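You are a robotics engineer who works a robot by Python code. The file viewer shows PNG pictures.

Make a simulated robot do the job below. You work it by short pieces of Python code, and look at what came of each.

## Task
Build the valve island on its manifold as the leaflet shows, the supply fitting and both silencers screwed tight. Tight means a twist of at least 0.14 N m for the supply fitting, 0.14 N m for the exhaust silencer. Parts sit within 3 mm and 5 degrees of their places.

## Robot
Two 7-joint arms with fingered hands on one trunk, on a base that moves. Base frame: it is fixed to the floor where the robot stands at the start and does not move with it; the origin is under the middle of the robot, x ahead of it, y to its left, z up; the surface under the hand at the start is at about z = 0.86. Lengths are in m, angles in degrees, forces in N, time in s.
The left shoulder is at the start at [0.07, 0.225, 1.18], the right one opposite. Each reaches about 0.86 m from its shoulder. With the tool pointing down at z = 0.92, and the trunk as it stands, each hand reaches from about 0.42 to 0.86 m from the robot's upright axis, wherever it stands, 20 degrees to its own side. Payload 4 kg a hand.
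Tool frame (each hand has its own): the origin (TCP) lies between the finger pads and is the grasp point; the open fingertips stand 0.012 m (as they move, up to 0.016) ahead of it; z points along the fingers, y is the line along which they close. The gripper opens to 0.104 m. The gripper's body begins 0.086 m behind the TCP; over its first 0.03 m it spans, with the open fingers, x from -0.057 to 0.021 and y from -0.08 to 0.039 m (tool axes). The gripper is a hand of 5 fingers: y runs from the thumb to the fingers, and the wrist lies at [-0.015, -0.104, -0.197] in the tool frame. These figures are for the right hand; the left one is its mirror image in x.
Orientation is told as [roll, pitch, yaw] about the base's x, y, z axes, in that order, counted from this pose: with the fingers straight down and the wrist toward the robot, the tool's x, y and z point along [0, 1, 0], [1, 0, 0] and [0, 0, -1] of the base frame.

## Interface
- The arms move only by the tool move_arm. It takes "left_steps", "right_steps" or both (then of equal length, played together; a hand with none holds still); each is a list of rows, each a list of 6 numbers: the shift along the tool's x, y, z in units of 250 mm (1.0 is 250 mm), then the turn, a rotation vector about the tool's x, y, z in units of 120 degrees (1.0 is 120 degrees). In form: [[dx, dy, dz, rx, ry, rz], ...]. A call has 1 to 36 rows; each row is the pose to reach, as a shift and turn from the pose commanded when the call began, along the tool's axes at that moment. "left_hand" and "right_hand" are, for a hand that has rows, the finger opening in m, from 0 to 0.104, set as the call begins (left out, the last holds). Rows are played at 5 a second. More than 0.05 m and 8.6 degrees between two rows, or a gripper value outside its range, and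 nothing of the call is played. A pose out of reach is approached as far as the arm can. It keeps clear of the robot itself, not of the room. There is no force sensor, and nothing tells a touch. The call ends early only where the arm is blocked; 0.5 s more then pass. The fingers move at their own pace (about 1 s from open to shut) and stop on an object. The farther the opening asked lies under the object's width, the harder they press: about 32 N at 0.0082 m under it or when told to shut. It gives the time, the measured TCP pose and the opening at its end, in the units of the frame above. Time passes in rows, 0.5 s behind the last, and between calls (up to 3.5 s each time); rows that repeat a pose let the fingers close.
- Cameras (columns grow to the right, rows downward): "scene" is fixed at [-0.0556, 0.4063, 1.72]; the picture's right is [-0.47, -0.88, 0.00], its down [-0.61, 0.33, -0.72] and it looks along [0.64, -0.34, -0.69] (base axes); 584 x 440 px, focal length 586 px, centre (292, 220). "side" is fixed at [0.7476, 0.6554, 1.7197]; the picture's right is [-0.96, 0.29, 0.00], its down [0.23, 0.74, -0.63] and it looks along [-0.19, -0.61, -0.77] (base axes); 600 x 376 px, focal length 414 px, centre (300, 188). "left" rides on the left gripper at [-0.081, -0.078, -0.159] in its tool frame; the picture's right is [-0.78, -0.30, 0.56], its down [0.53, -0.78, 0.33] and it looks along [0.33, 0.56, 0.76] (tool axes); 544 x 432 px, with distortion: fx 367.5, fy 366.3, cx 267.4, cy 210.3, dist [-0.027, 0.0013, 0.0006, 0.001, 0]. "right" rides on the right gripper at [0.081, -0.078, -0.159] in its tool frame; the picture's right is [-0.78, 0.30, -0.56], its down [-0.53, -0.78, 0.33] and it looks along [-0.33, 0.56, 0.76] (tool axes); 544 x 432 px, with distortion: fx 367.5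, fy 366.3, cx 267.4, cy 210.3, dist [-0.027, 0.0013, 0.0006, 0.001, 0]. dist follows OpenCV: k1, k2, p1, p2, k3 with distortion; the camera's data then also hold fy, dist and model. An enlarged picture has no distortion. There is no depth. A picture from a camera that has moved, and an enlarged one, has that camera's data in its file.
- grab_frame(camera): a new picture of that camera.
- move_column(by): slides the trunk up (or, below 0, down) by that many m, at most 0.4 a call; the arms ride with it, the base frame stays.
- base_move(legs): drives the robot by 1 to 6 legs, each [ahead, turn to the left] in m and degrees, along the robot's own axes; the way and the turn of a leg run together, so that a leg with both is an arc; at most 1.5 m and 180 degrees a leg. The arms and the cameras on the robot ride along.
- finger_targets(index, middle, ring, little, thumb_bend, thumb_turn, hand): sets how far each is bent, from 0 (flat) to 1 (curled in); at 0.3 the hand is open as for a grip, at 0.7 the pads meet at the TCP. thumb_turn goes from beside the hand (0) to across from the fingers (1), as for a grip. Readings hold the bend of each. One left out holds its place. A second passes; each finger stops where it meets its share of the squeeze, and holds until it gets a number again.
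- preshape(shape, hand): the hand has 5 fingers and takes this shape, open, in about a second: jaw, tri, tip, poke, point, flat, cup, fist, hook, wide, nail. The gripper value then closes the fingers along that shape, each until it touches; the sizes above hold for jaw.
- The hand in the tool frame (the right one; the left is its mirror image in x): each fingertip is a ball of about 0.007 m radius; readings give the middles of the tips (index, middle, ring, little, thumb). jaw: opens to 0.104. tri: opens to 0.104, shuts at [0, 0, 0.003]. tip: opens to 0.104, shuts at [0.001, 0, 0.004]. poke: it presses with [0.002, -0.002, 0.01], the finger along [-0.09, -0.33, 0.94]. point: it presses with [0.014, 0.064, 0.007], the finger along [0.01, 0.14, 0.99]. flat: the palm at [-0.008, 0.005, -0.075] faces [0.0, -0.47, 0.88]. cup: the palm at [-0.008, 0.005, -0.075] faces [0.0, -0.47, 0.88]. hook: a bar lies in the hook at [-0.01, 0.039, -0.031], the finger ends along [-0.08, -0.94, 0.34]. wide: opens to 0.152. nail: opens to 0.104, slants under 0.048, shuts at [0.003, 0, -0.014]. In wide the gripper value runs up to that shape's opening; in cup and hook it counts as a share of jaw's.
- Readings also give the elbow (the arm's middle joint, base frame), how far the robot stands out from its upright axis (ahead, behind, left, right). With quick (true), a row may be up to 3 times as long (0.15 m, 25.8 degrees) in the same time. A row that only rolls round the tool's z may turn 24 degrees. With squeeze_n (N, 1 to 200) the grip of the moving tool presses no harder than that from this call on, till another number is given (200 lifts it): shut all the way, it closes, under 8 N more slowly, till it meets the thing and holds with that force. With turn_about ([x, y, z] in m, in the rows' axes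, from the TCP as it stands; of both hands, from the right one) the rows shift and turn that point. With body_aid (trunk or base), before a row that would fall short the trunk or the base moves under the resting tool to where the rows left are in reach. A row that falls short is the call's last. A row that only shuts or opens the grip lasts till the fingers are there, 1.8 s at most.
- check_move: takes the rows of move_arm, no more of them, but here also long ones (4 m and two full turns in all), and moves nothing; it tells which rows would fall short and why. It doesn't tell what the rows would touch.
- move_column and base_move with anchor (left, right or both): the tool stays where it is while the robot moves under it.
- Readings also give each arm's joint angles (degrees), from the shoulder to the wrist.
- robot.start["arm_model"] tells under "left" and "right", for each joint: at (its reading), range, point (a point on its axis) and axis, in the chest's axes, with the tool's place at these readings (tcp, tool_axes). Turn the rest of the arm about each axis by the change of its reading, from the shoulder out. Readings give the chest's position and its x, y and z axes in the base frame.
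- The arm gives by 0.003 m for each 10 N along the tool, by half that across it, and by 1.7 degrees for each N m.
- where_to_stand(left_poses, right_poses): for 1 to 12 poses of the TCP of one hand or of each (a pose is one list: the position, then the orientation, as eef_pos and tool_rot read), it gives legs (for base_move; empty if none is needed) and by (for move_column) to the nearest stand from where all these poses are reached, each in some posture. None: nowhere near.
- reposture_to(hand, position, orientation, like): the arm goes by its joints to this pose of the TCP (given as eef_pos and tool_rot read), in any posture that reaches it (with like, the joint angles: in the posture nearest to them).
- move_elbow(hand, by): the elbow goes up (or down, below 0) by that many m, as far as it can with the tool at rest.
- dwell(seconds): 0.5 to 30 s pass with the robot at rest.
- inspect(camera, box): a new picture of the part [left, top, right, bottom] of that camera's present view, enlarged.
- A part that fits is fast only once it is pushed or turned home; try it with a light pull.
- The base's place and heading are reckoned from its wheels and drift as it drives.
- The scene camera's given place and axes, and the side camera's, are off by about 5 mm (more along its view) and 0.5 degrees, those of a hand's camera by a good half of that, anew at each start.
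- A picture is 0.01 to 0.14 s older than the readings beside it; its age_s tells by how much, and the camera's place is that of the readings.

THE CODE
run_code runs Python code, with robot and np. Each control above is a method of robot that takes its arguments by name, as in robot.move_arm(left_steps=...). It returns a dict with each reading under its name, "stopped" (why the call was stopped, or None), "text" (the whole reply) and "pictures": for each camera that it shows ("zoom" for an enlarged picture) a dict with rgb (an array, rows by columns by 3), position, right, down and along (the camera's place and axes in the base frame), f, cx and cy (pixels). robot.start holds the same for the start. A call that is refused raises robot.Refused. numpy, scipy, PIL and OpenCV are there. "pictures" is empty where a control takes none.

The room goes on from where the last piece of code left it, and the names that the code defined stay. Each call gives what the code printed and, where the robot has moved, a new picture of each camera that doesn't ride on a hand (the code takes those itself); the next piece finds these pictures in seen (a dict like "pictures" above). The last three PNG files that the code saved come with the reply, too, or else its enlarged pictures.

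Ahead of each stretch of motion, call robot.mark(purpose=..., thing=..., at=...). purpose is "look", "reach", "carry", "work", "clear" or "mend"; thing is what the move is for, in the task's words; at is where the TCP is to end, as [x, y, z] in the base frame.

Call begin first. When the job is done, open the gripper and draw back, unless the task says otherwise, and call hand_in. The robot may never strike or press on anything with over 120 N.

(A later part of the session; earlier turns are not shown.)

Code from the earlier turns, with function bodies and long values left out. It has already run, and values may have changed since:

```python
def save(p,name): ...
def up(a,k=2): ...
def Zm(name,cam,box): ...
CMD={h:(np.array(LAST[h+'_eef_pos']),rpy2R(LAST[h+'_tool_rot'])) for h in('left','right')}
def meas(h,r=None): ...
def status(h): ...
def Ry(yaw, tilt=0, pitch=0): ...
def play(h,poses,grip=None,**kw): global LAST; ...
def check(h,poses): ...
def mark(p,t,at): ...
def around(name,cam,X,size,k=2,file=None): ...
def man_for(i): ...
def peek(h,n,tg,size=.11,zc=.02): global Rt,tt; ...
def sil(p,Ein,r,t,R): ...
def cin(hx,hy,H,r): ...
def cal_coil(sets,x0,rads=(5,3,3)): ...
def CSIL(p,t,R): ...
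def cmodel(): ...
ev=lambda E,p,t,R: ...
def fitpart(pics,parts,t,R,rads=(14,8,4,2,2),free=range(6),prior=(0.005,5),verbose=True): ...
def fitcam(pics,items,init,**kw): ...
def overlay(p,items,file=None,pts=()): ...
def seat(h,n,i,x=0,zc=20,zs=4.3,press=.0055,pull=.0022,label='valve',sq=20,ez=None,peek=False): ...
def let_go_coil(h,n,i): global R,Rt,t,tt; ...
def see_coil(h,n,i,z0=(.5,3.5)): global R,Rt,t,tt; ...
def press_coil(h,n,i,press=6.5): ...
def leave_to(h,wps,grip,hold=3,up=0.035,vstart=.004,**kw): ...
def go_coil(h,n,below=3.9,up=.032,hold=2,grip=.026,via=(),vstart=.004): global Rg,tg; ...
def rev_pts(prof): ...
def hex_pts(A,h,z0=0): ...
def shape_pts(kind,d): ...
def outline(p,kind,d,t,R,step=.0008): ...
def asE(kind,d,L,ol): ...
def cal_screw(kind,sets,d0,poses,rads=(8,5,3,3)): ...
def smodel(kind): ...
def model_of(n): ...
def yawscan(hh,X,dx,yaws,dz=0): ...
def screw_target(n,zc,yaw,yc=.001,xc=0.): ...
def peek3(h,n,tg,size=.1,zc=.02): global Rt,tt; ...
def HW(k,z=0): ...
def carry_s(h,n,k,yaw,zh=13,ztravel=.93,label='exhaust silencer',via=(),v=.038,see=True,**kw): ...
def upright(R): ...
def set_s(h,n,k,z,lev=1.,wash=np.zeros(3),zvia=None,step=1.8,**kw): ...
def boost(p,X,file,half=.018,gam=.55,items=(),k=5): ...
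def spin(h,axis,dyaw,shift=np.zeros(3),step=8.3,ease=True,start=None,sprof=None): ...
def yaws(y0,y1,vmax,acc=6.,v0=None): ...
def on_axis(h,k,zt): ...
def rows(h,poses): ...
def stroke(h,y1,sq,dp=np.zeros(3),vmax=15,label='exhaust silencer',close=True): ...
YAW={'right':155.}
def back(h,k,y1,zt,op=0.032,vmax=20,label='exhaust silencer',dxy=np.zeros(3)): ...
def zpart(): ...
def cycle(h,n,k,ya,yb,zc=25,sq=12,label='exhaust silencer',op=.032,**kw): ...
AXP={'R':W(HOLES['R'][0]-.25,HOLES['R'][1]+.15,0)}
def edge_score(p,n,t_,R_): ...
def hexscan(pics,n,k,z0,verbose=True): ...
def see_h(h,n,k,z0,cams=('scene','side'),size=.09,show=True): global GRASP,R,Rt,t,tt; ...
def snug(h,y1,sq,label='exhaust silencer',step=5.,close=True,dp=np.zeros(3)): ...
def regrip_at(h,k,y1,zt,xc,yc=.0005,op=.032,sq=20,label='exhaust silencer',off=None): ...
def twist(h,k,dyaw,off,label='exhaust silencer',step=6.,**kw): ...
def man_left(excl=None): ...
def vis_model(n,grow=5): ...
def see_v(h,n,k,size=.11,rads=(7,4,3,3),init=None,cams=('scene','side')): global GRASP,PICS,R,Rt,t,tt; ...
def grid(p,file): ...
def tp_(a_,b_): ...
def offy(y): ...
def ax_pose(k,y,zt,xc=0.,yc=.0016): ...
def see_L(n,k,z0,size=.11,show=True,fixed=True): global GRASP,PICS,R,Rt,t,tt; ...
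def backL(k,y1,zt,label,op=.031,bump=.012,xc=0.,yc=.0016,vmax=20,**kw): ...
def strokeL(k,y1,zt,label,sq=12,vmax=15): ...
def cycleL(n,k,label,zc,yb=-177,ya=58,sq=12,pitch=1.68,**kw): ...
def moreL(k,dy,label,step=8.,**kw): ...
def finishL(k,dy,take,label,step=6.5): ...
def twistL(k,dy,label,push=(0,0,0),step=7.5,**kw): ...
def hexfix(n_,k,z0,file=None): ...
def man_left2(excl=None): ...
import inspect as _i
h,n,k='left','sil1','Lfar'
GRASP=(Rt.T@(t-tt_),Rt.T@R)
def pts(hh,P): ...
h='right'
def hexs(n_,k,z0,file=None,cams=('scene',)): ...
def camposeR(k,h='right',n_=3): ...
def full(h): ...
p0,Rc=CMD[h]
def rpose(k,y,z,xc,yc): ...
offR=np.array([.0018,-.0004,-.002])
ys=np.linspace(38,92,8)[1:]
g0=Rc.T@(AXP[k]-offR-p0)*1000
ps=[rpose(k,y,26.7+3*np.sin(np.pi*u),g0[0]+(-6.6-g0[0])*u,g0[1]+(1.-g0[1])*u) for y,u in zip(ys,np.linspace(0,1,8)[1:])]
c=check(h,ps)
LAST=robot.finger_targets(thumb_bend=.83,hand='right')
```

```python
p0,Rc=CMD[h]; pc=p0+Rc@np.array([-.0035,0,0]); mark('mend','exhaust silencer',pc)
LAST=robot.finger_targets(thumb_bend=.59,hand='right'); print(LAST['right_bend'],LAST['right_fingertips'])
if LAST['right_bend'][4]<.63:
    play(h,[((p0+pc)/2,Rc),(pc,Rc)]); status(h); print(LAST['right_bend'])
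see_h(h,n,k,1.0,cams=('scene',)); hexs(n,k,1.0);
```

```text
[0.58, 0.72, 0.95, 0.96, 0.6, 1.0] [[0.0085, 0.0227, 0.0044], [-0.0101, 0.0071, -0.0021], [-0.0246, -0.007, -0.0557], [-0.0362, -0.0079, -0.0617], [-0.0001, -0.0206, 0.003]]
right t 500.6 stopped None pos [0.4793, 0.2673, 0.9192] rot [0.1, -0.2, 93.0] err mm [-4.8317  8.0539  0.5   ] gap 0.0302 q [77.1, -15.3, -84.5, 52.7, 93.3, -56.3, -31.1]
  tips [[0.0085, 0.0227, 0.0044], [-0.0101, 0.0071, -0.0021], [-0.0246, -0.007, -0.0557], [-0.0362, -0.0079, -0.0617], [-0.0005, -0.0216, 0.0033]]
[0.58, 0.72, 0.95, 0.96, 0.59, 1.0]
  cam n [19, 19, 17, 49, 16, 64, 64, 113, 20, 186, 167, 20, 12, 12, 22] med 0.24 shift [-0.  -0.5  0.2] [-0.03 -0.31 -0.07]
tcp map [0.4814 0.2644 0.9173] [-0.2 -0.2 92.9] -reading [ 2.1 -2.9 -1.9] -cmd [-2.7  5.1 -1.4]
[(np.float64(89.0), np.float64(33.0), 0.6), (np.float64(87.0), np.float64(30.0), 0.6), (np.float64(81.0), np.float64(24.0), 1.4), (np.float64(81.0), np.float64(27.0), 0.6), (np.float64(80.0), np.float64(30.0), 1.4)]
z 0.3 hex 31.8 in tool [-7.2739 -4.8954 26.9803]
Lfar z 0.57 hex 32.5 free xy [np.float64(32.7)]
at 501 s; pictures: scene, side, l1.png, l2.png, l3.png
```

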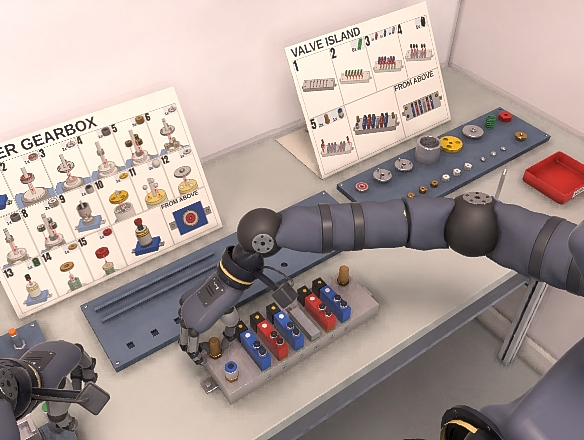

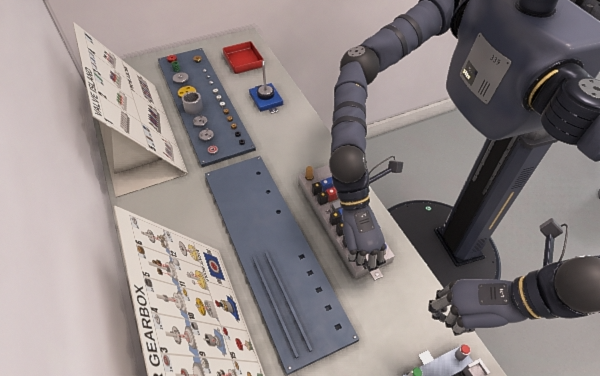

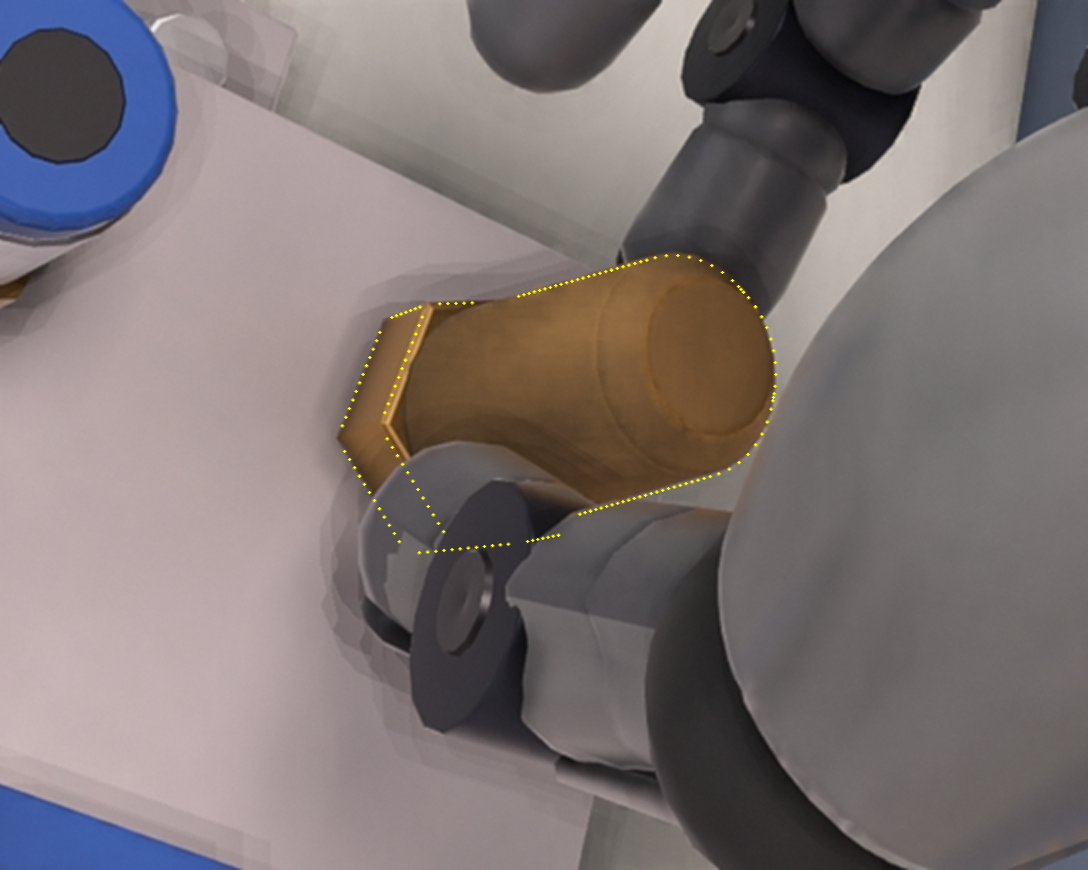

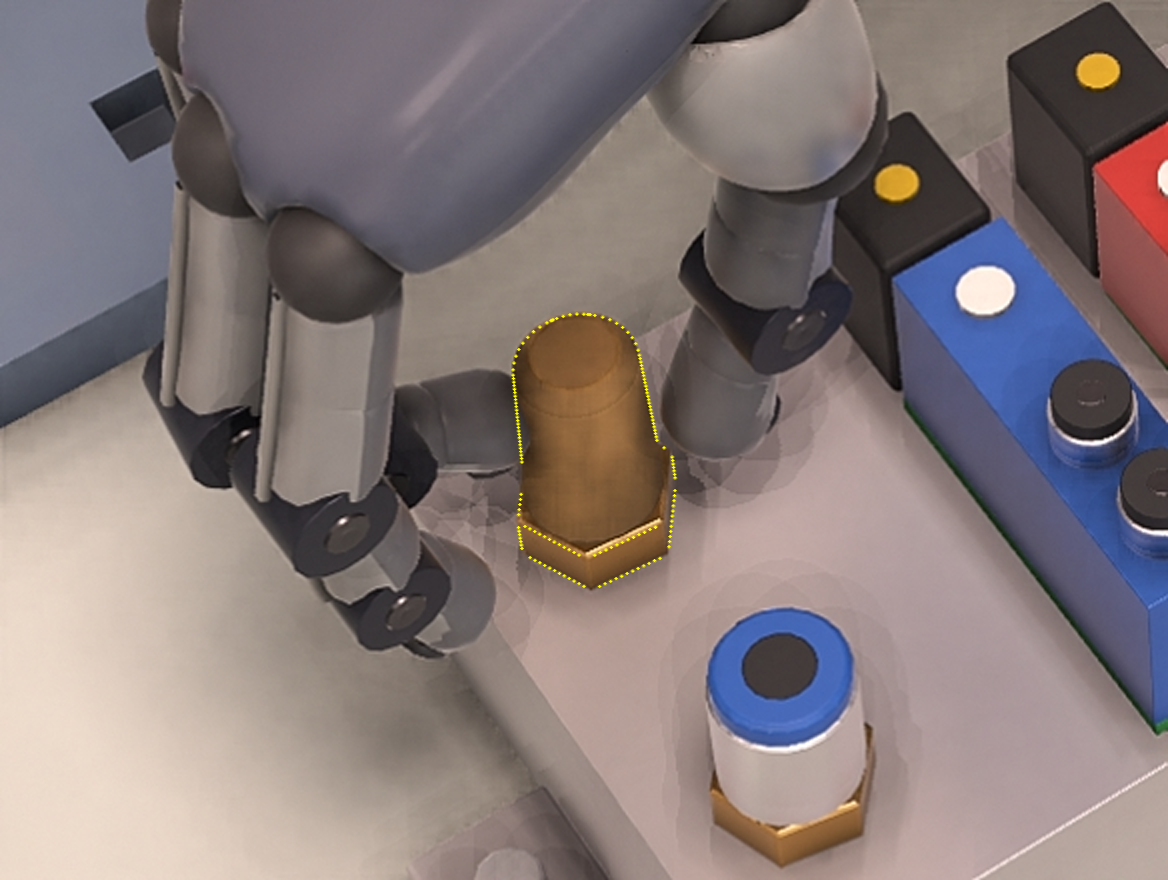

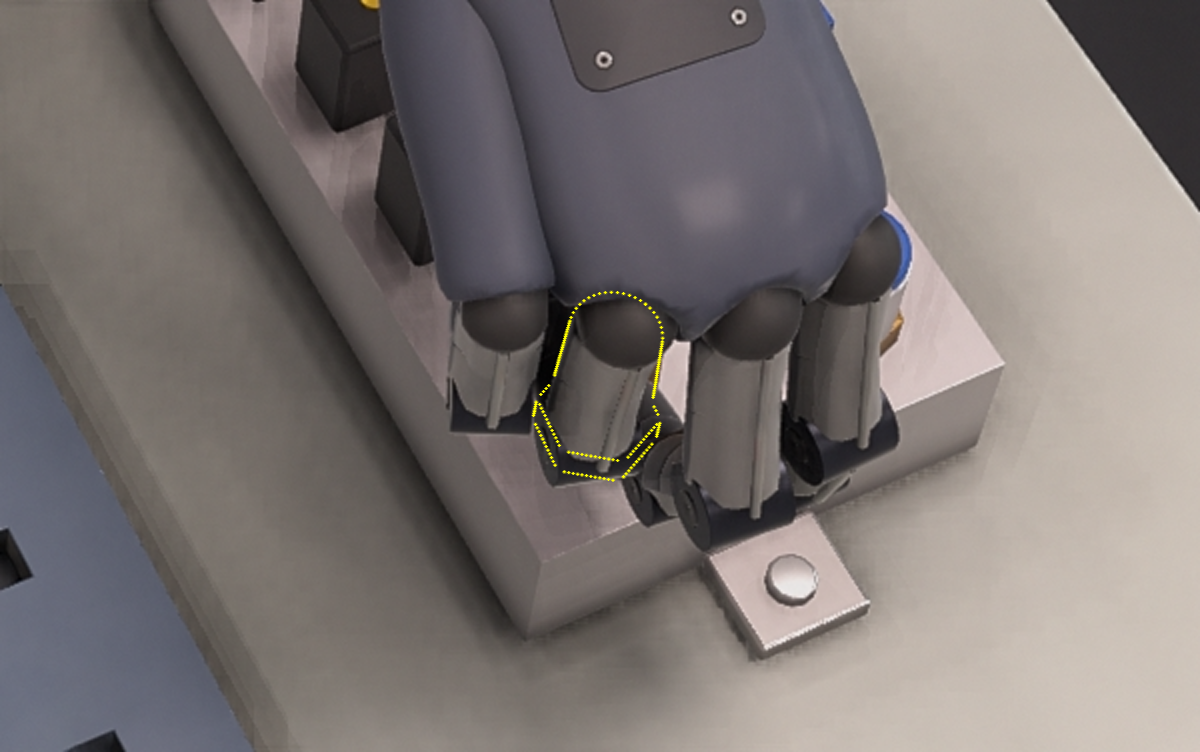

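```python
p0,Rc=CMD[h]; pc=p0+Rc@np.array([-.0025,0,0]); mark('work','exhaust silencer',pc)
play(h,[(pc,Rc)]); status(h); print(LAST['right_bend'])
see_h(h,n,k,1.0,cams=('scene',)); hexs(n,k,1.0);
```

```text
right t 501.3 stopped None pos [0.4807, 0.2667, 0.9189] rot [0.3, -0.4, 92.9] err mm [-5.9302  7.3667  0.2   ] gap 0.0302 q [77.1, -15.5, -84.3, 52.0, 93.4, -56.4, -31.7]
  tips [[0.0085, 0.0227, 0.0044], [-0.0101, 0.0071, -0.0021], [-0.0246, -0.007, -0.0557], [-0.0362, -0.0079, -0.0617], [-0.0005, -0.0216, 0.0033]]
[0.58, 0.72, 0.95, 0.96, 0.59, 1.0]
  cam n [18, 18, 16, 48, 13, 66, 66, 108, 20, 182, 166, 20, 13, 13, 32] med 0.23 shift [ 1.3 -0.   0.4] [-0.11 -0.49 -0.03]
tcp map [0.4841 0.2641 0.9172] [-0.2 -0.3 92.9] -reading [ 3.4 -2.6 -1.7] -cmd [-2.5  4.8 -1.5]
[(np.float64(92.0), np.float64(33.0), 0.6), (np.float64(88.0), np.float64(30.0), 0.6), (np.float64(82.0), np.float64(27.0), 0.6), (np.float64(81.0), np.float64(24.0), 1.4), (np.float64(80.0), np.float64(24.0), 0.6)]
z 0.34 hex 32.0 in tool [-4.5845 -4.5109 26.8895]
Lfar z 0.56 hex 32.6 free xy [np.float64(32.7)]
at 501 s; pictures: scene, side, l1.png, l2.png, l3.png
```

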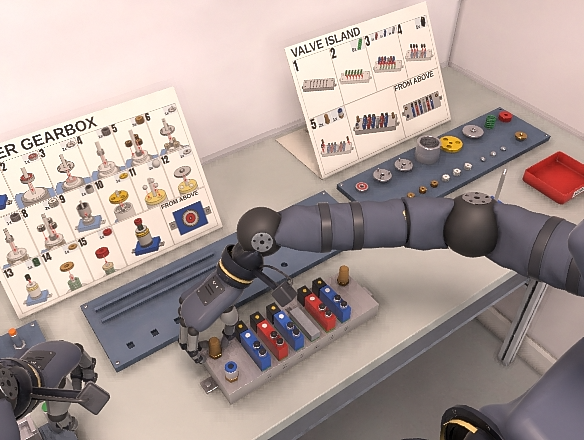

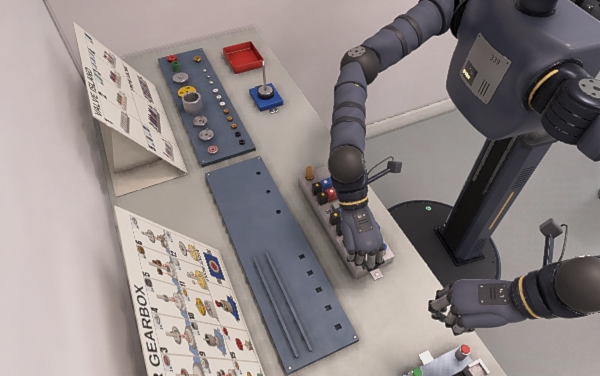

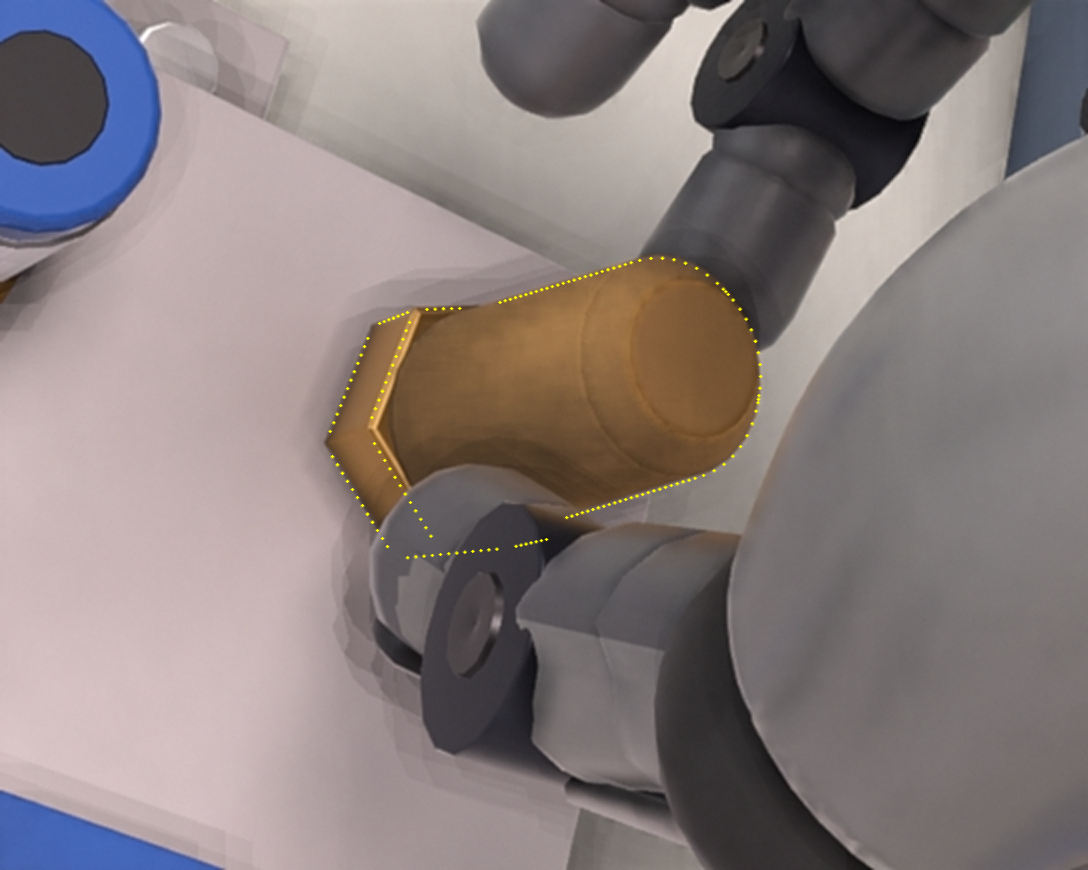

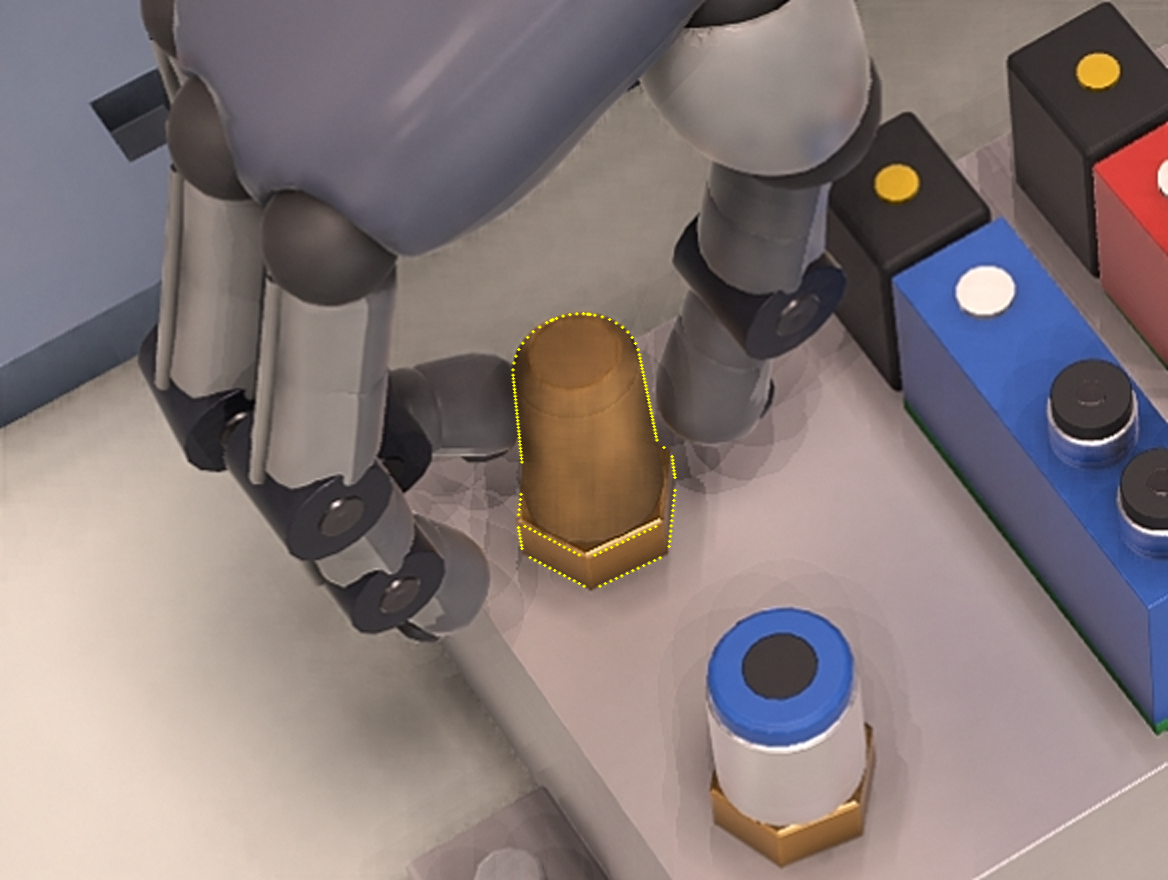

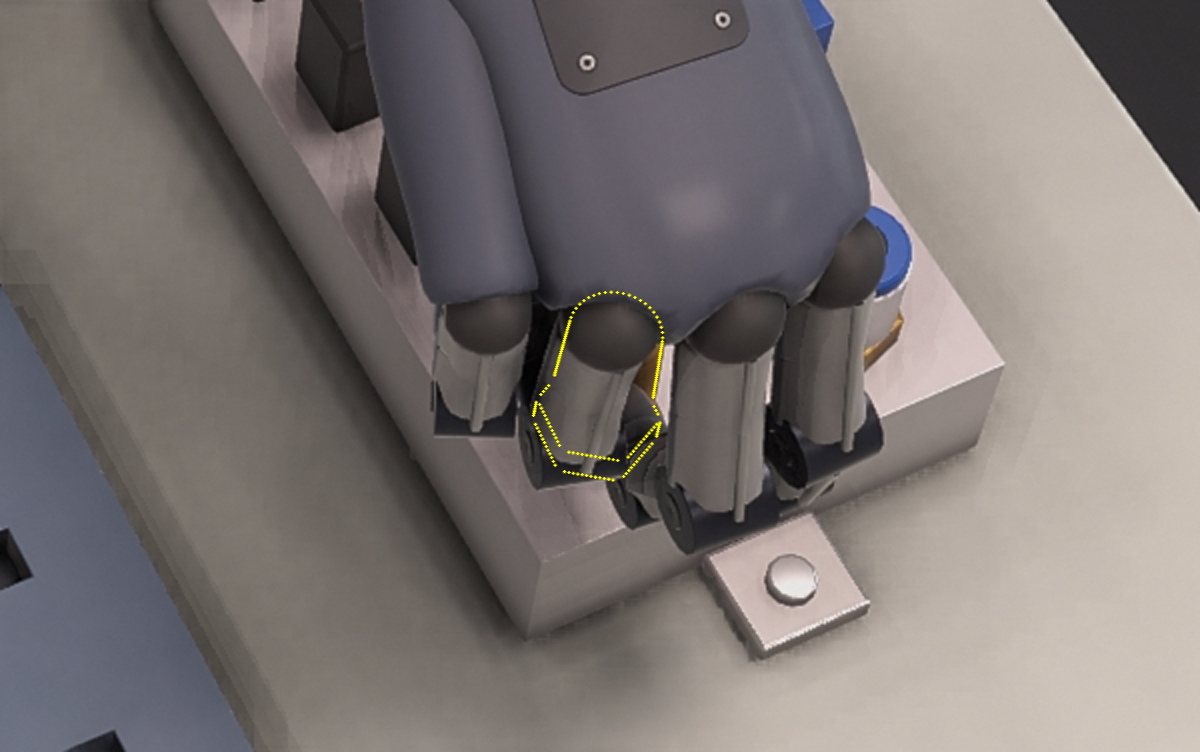

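```python
LAST=robot.finger_targets(thumb_bend=.76,hand='right'); status(h); print(LAST['right_bend'])
see_h(h,n,k,1.0,cams=('scene',)); hexs(n,k,1.0);
```

```text
right t 502.5 stopped None pos [0.4909, 0.259, 0.9196] rot [-0.2, -0.1, 92.3] err mm [ 4.2698 -0.3333  0.9   ] gap 0.0166 q [77.3, -15.0, -84.2, 51.6, 93.1, -56.6, -31.9]
  tips [[0.0085, 0.0227, 0.0044], [-0.0074, 0.0121, -0.0005], [-0.0246, -0.007, -0.0557], [-0.0362, -0.0079, -0.0617], [0.0085, -0.0089, 0.0037]]
[0.58, 0.69, 0.95, 0.96, 0.71, 0.98]
  cam n [15, 15, 23, 45, 11, 69, 69, 109, 20, 97, 156, 20, 26, 26, 76, 20] med 0.21 shift [-0.4 -0.3 -1.2] [-0.06 -0.27 -0.1 ]
tcp map [0.493  0.2561 0.9165] [-0.5 -0.  92.2] -reading [ 2.1 -2.9 -3.1] -cmd [ 6.4 -3.2 -2.2]
[(np.float64(88.0), np.float64(24.0), 0.6), (np.float64(85.0), np.float64(27.0), 0.6), (np.float64(84.0), np.float64(24.0), 1.0), (np.float64(84.0), np.float64(33.0), 1.4), (np.float64(82.0), np.float64(30.0), 1.4)]
z 0.26 hex 31.7 in tool [ 4.0942  3.9432 26.1833]
Lfar z 0.49 hex 34.3 free xy [np.float64(35.3)]
at 502 s; pictures: scene, side, l1.png, l2.png, l3.png
```

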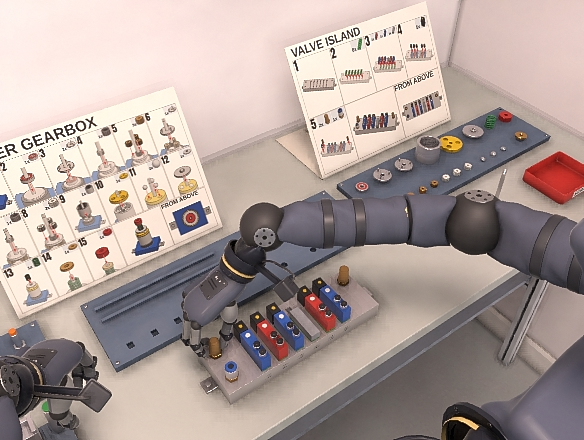

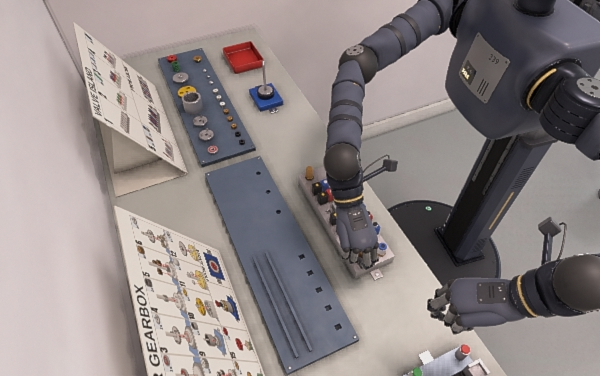

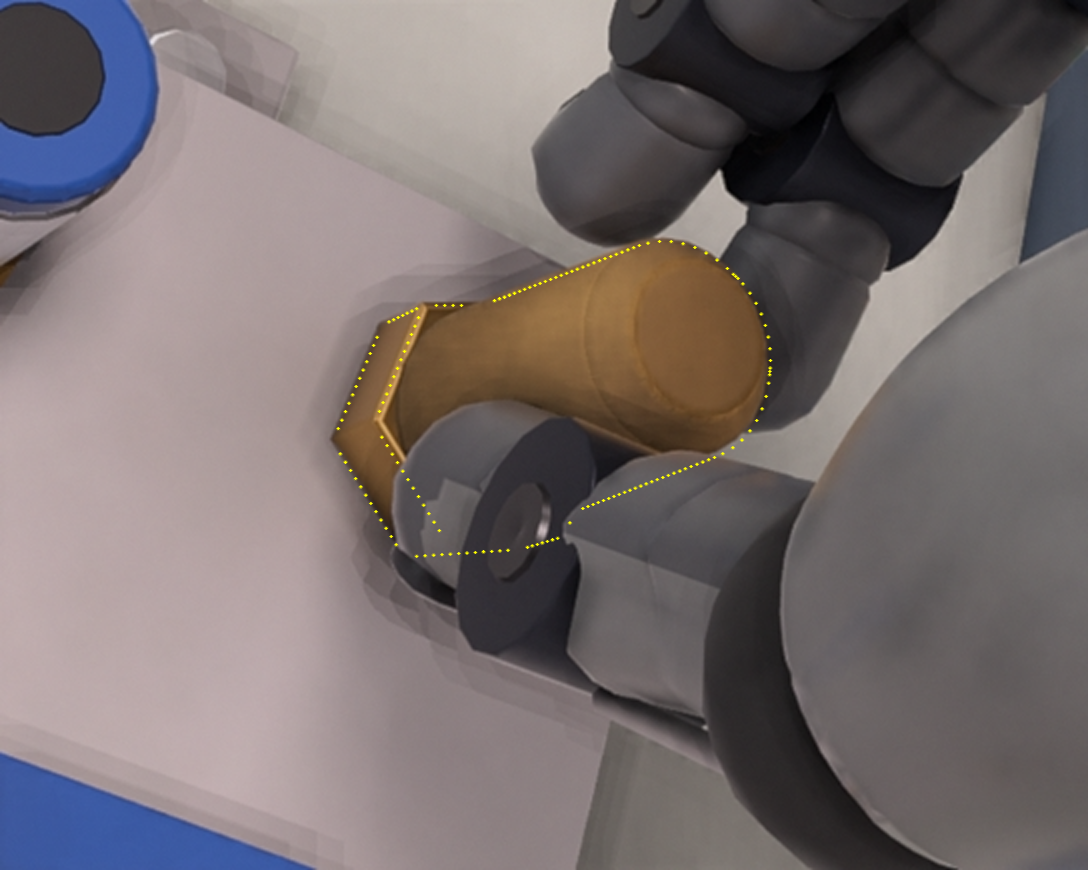

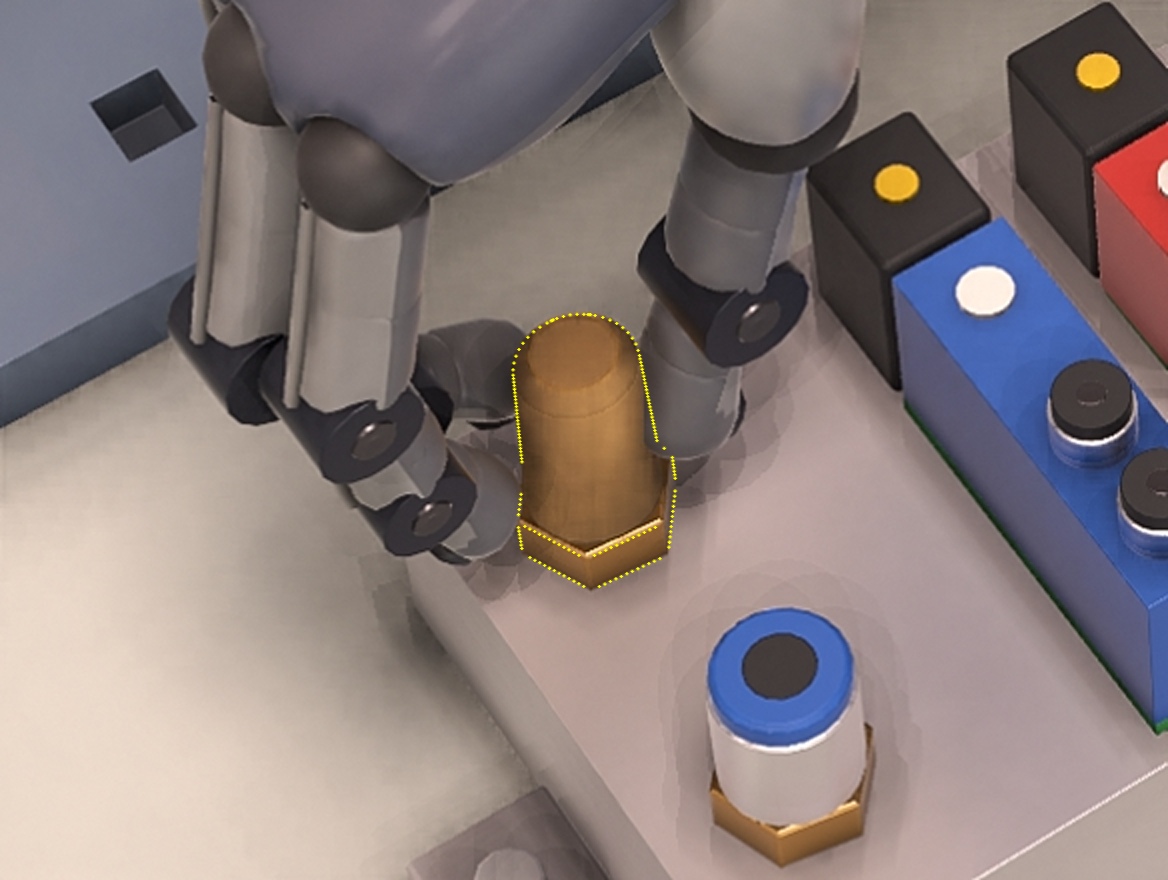

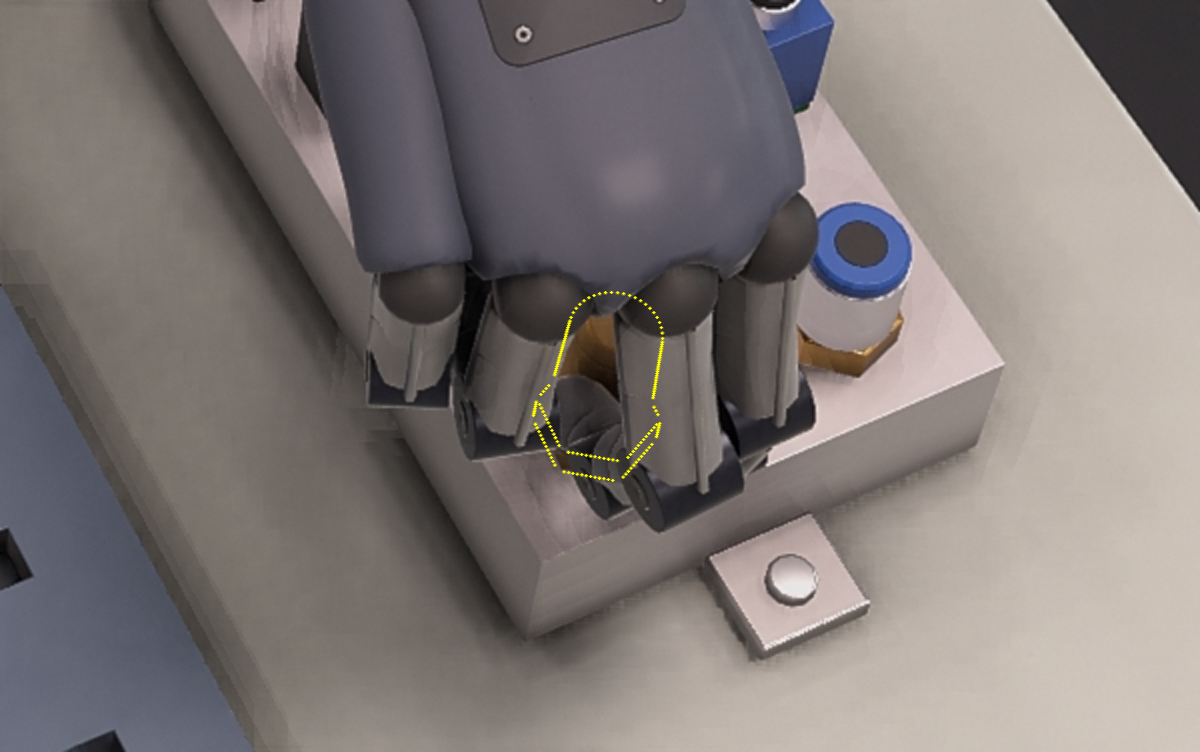

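```python
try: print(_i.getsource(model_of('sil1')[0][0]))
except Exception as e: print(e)
print(model_of('sil1')[0][0].__closure__ and [c.cell_contents for c in model_of('sil1')[0][0].__closure__])
print(model_of('fit')[0][0].__closure__ and [c.cell_contents for c in model_of('fit')[0][0].__closure__])
# left hand, parked: its fingertips in profile
pl=meas('left')[0]
around('q1','side',pl+[0,0,.015],.11,file='l1.png'); around('q2','scene',pl+[0,0,.015],.11,file='l2.png'); 
b=Zm('q3','left',[200,200,360,330]); save(up(b['rgb'],2),'l3.png')
```

```text
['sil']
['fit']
at 502 s; pictures: l1.png, l2.png, l3.png
```

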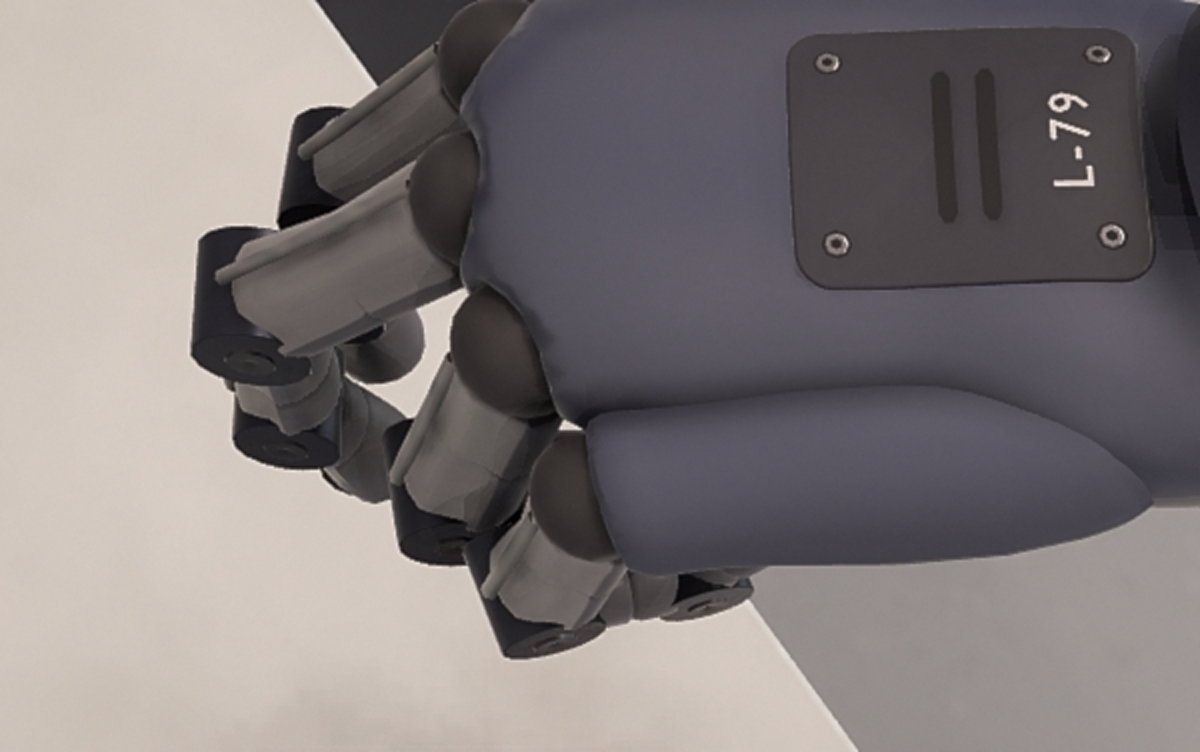

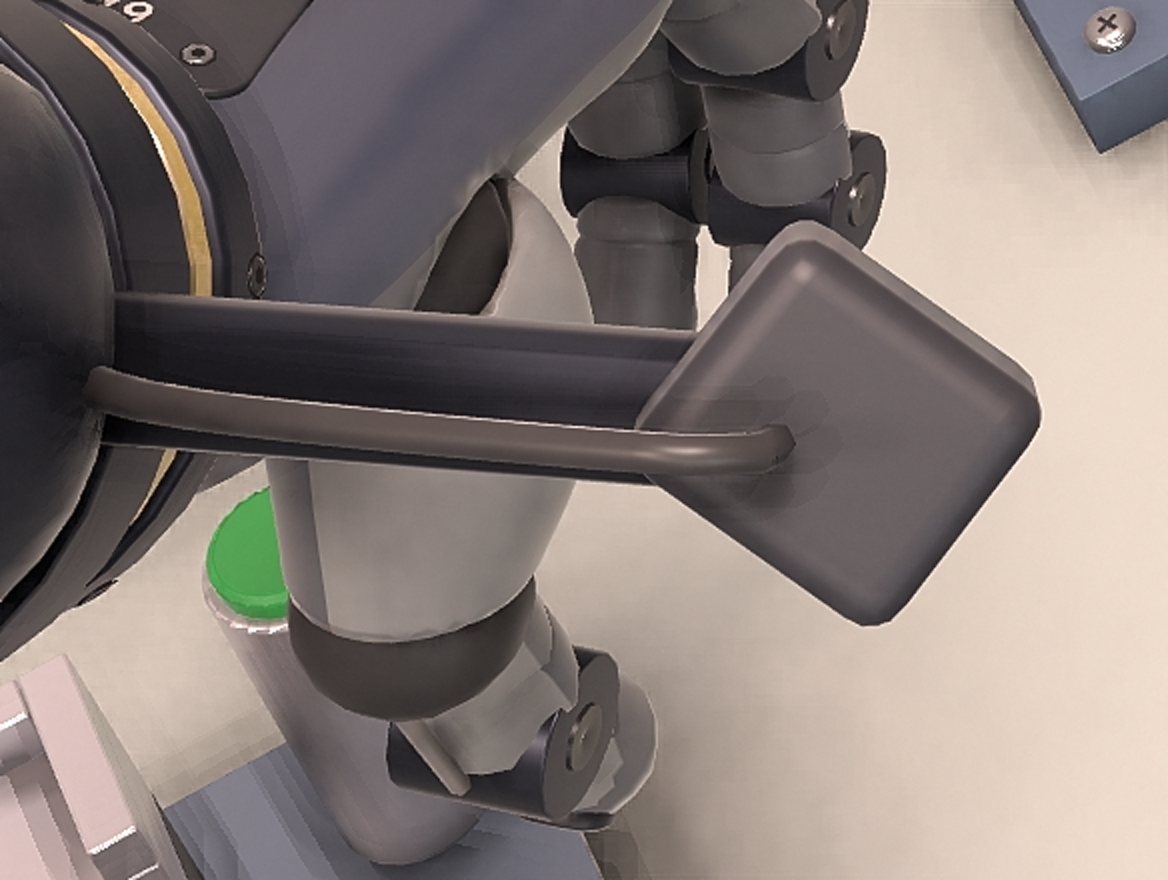

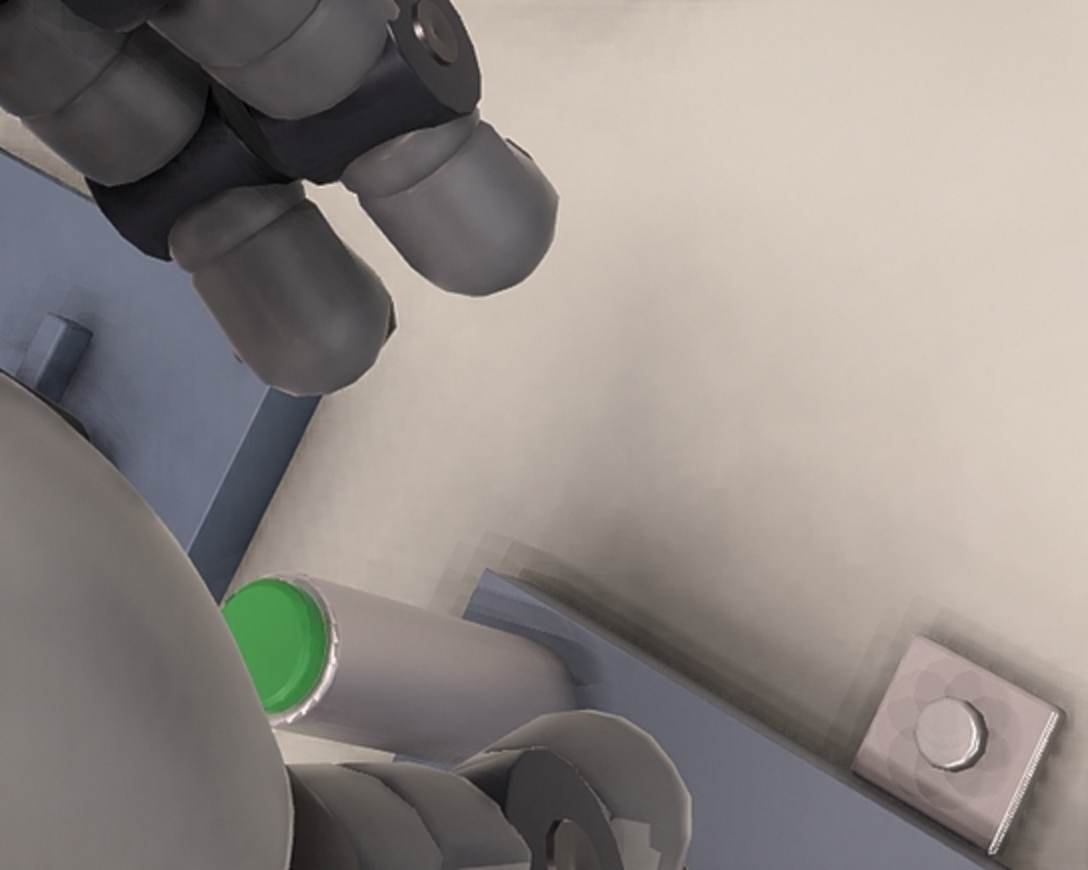

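```python
offR=np.array([.0013,-.0006,-.0025]); p0,Rc=CMD[h]; g=rpose(k,90,27,-5.6,2.8)
mark('mend','exhaust silencer',g[0]); play(h,[(p0,Rc),(p0,Rc),((p0+g[0])/2,Ry(91)),g],.034); YAW[h]=90; status(h); print(LAST['right_bend'])
see_h(h,n,k,1.0,cams=('scene',),show=False); gg=GRASP[0]*1000
if abs(gg[0]+5.4)<1.1 and abs(gg[1]-2.8)<1.8 and LAST['right_finger_gap']>.03:
    mark('work','exhaust silencer',g[0])
    LAST=robot.finger_targets(middle=.675,thumb_bend=.715,hand='right'); status(h); print(LAST['right_bend'])
see_h(h,n,k,1.0,cams=('scene',)); hexs(n,k,1.0);
```

```text
right t 504.6 stopped None pos [0.4807, 0.2582, 0.9198] rot [0.2, 0.0, 90.4] err mm [-1.395   0.4464  0.3   ] gap 0.0334 q [77.5, -13.6, -85.3, 55.8, 91.3, -55.3, -26.3]
  tips [[0.0084, 0.0239, 0.0039], [-0.0091, 0.0244, 0.0048], [-0.0246, -0.007, -0.0557], [-0.0362, -0.0079, -0.0617], [-0.0001, -0.0239, 0.0028]]
[0.57, 0.57, 0.95, 0.96, 0.58, 1.0]
  cam n [17, 17, 18, 56, 15, 63, 63, 115, 20, 121, 168, 20, 17, 17, 55, 8] med 0.27 shift [-0.1  1.1 -0.4] [-0.03 -0.42 -0.04]
tcp map [0.483  0.2566 0.917 ] [-0.2  0.  90.4] -reading [ 2.3 -1.6 -2.8] -cmd [ 0.9 -1.1 -2.5]
[(np.float64(105.0), np.float64(30.0), 0.6), (np.float64(102.0), np.float64(33.0), 0.6), (np.float64(99.0), np.float64(27.0), 0.6), (np.float64(96.0), np.float64(27.0), 1.0), (np.float64(94.0), np.float64(21.0), 0.6)]
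z 0.42 hex 31.5 in tool [-5.9065  3.3071 26.6397]
right t 505.8 stopped None pos [0.48, 0.2586, 0.9194] rot [0.1, -0.1, 90.5] err mm [-2.095   0.8464 -0.1   ] gap 0.017 q [77.5, -13.5, -85.3, 56.0, 91.4, -55.3, -26.4]
  tips [[0.0084, 0.0239, 0.0039], [-0.0132, 0.0154, 0.0059], [-0.0246, -0.007, -0.0557], [-0.0362, -0.0079, -0.0617], [0.0024, -0.0065, 0.0031]]
[0.57, 0.62, 0.95, 0.96, 0.71, 1.0]
  cam n [18, 18, 23, 49, 15, 71, 71, 115, 20, 124, 170, 20, 15, 15, 53] med 0.28 shift [-0.4  0.3  0.5] [ 0.   -0.22  0.01]
tcp map [0.4819 0.2566 0.9174] [-0.1 -0.1 90.5] -reading [ 1.9 -2.  -2. ] -cmd [-0.2 -1.2 -2.1]
[(np.float64(79.0), np.float64(27.0), 0.6), (np.float64(75.0), np.float64(27.0), 1.0), (np.float64(74.0), np.float64(24.0), 0.6), (np.float64(73.0), np.float64(21.0), 0.6), (np.float64(73.0), np.float64(30.0), 1.4)]
z 0.46 hex 29.6 in tool [-7.0253  3.274  26.9989]
Lfar z 0.59 hex 30.2 free xy [np.float64(30.7)]
at 506 s; pictures: scene, side, l1.png, l2.png, l3.png
```

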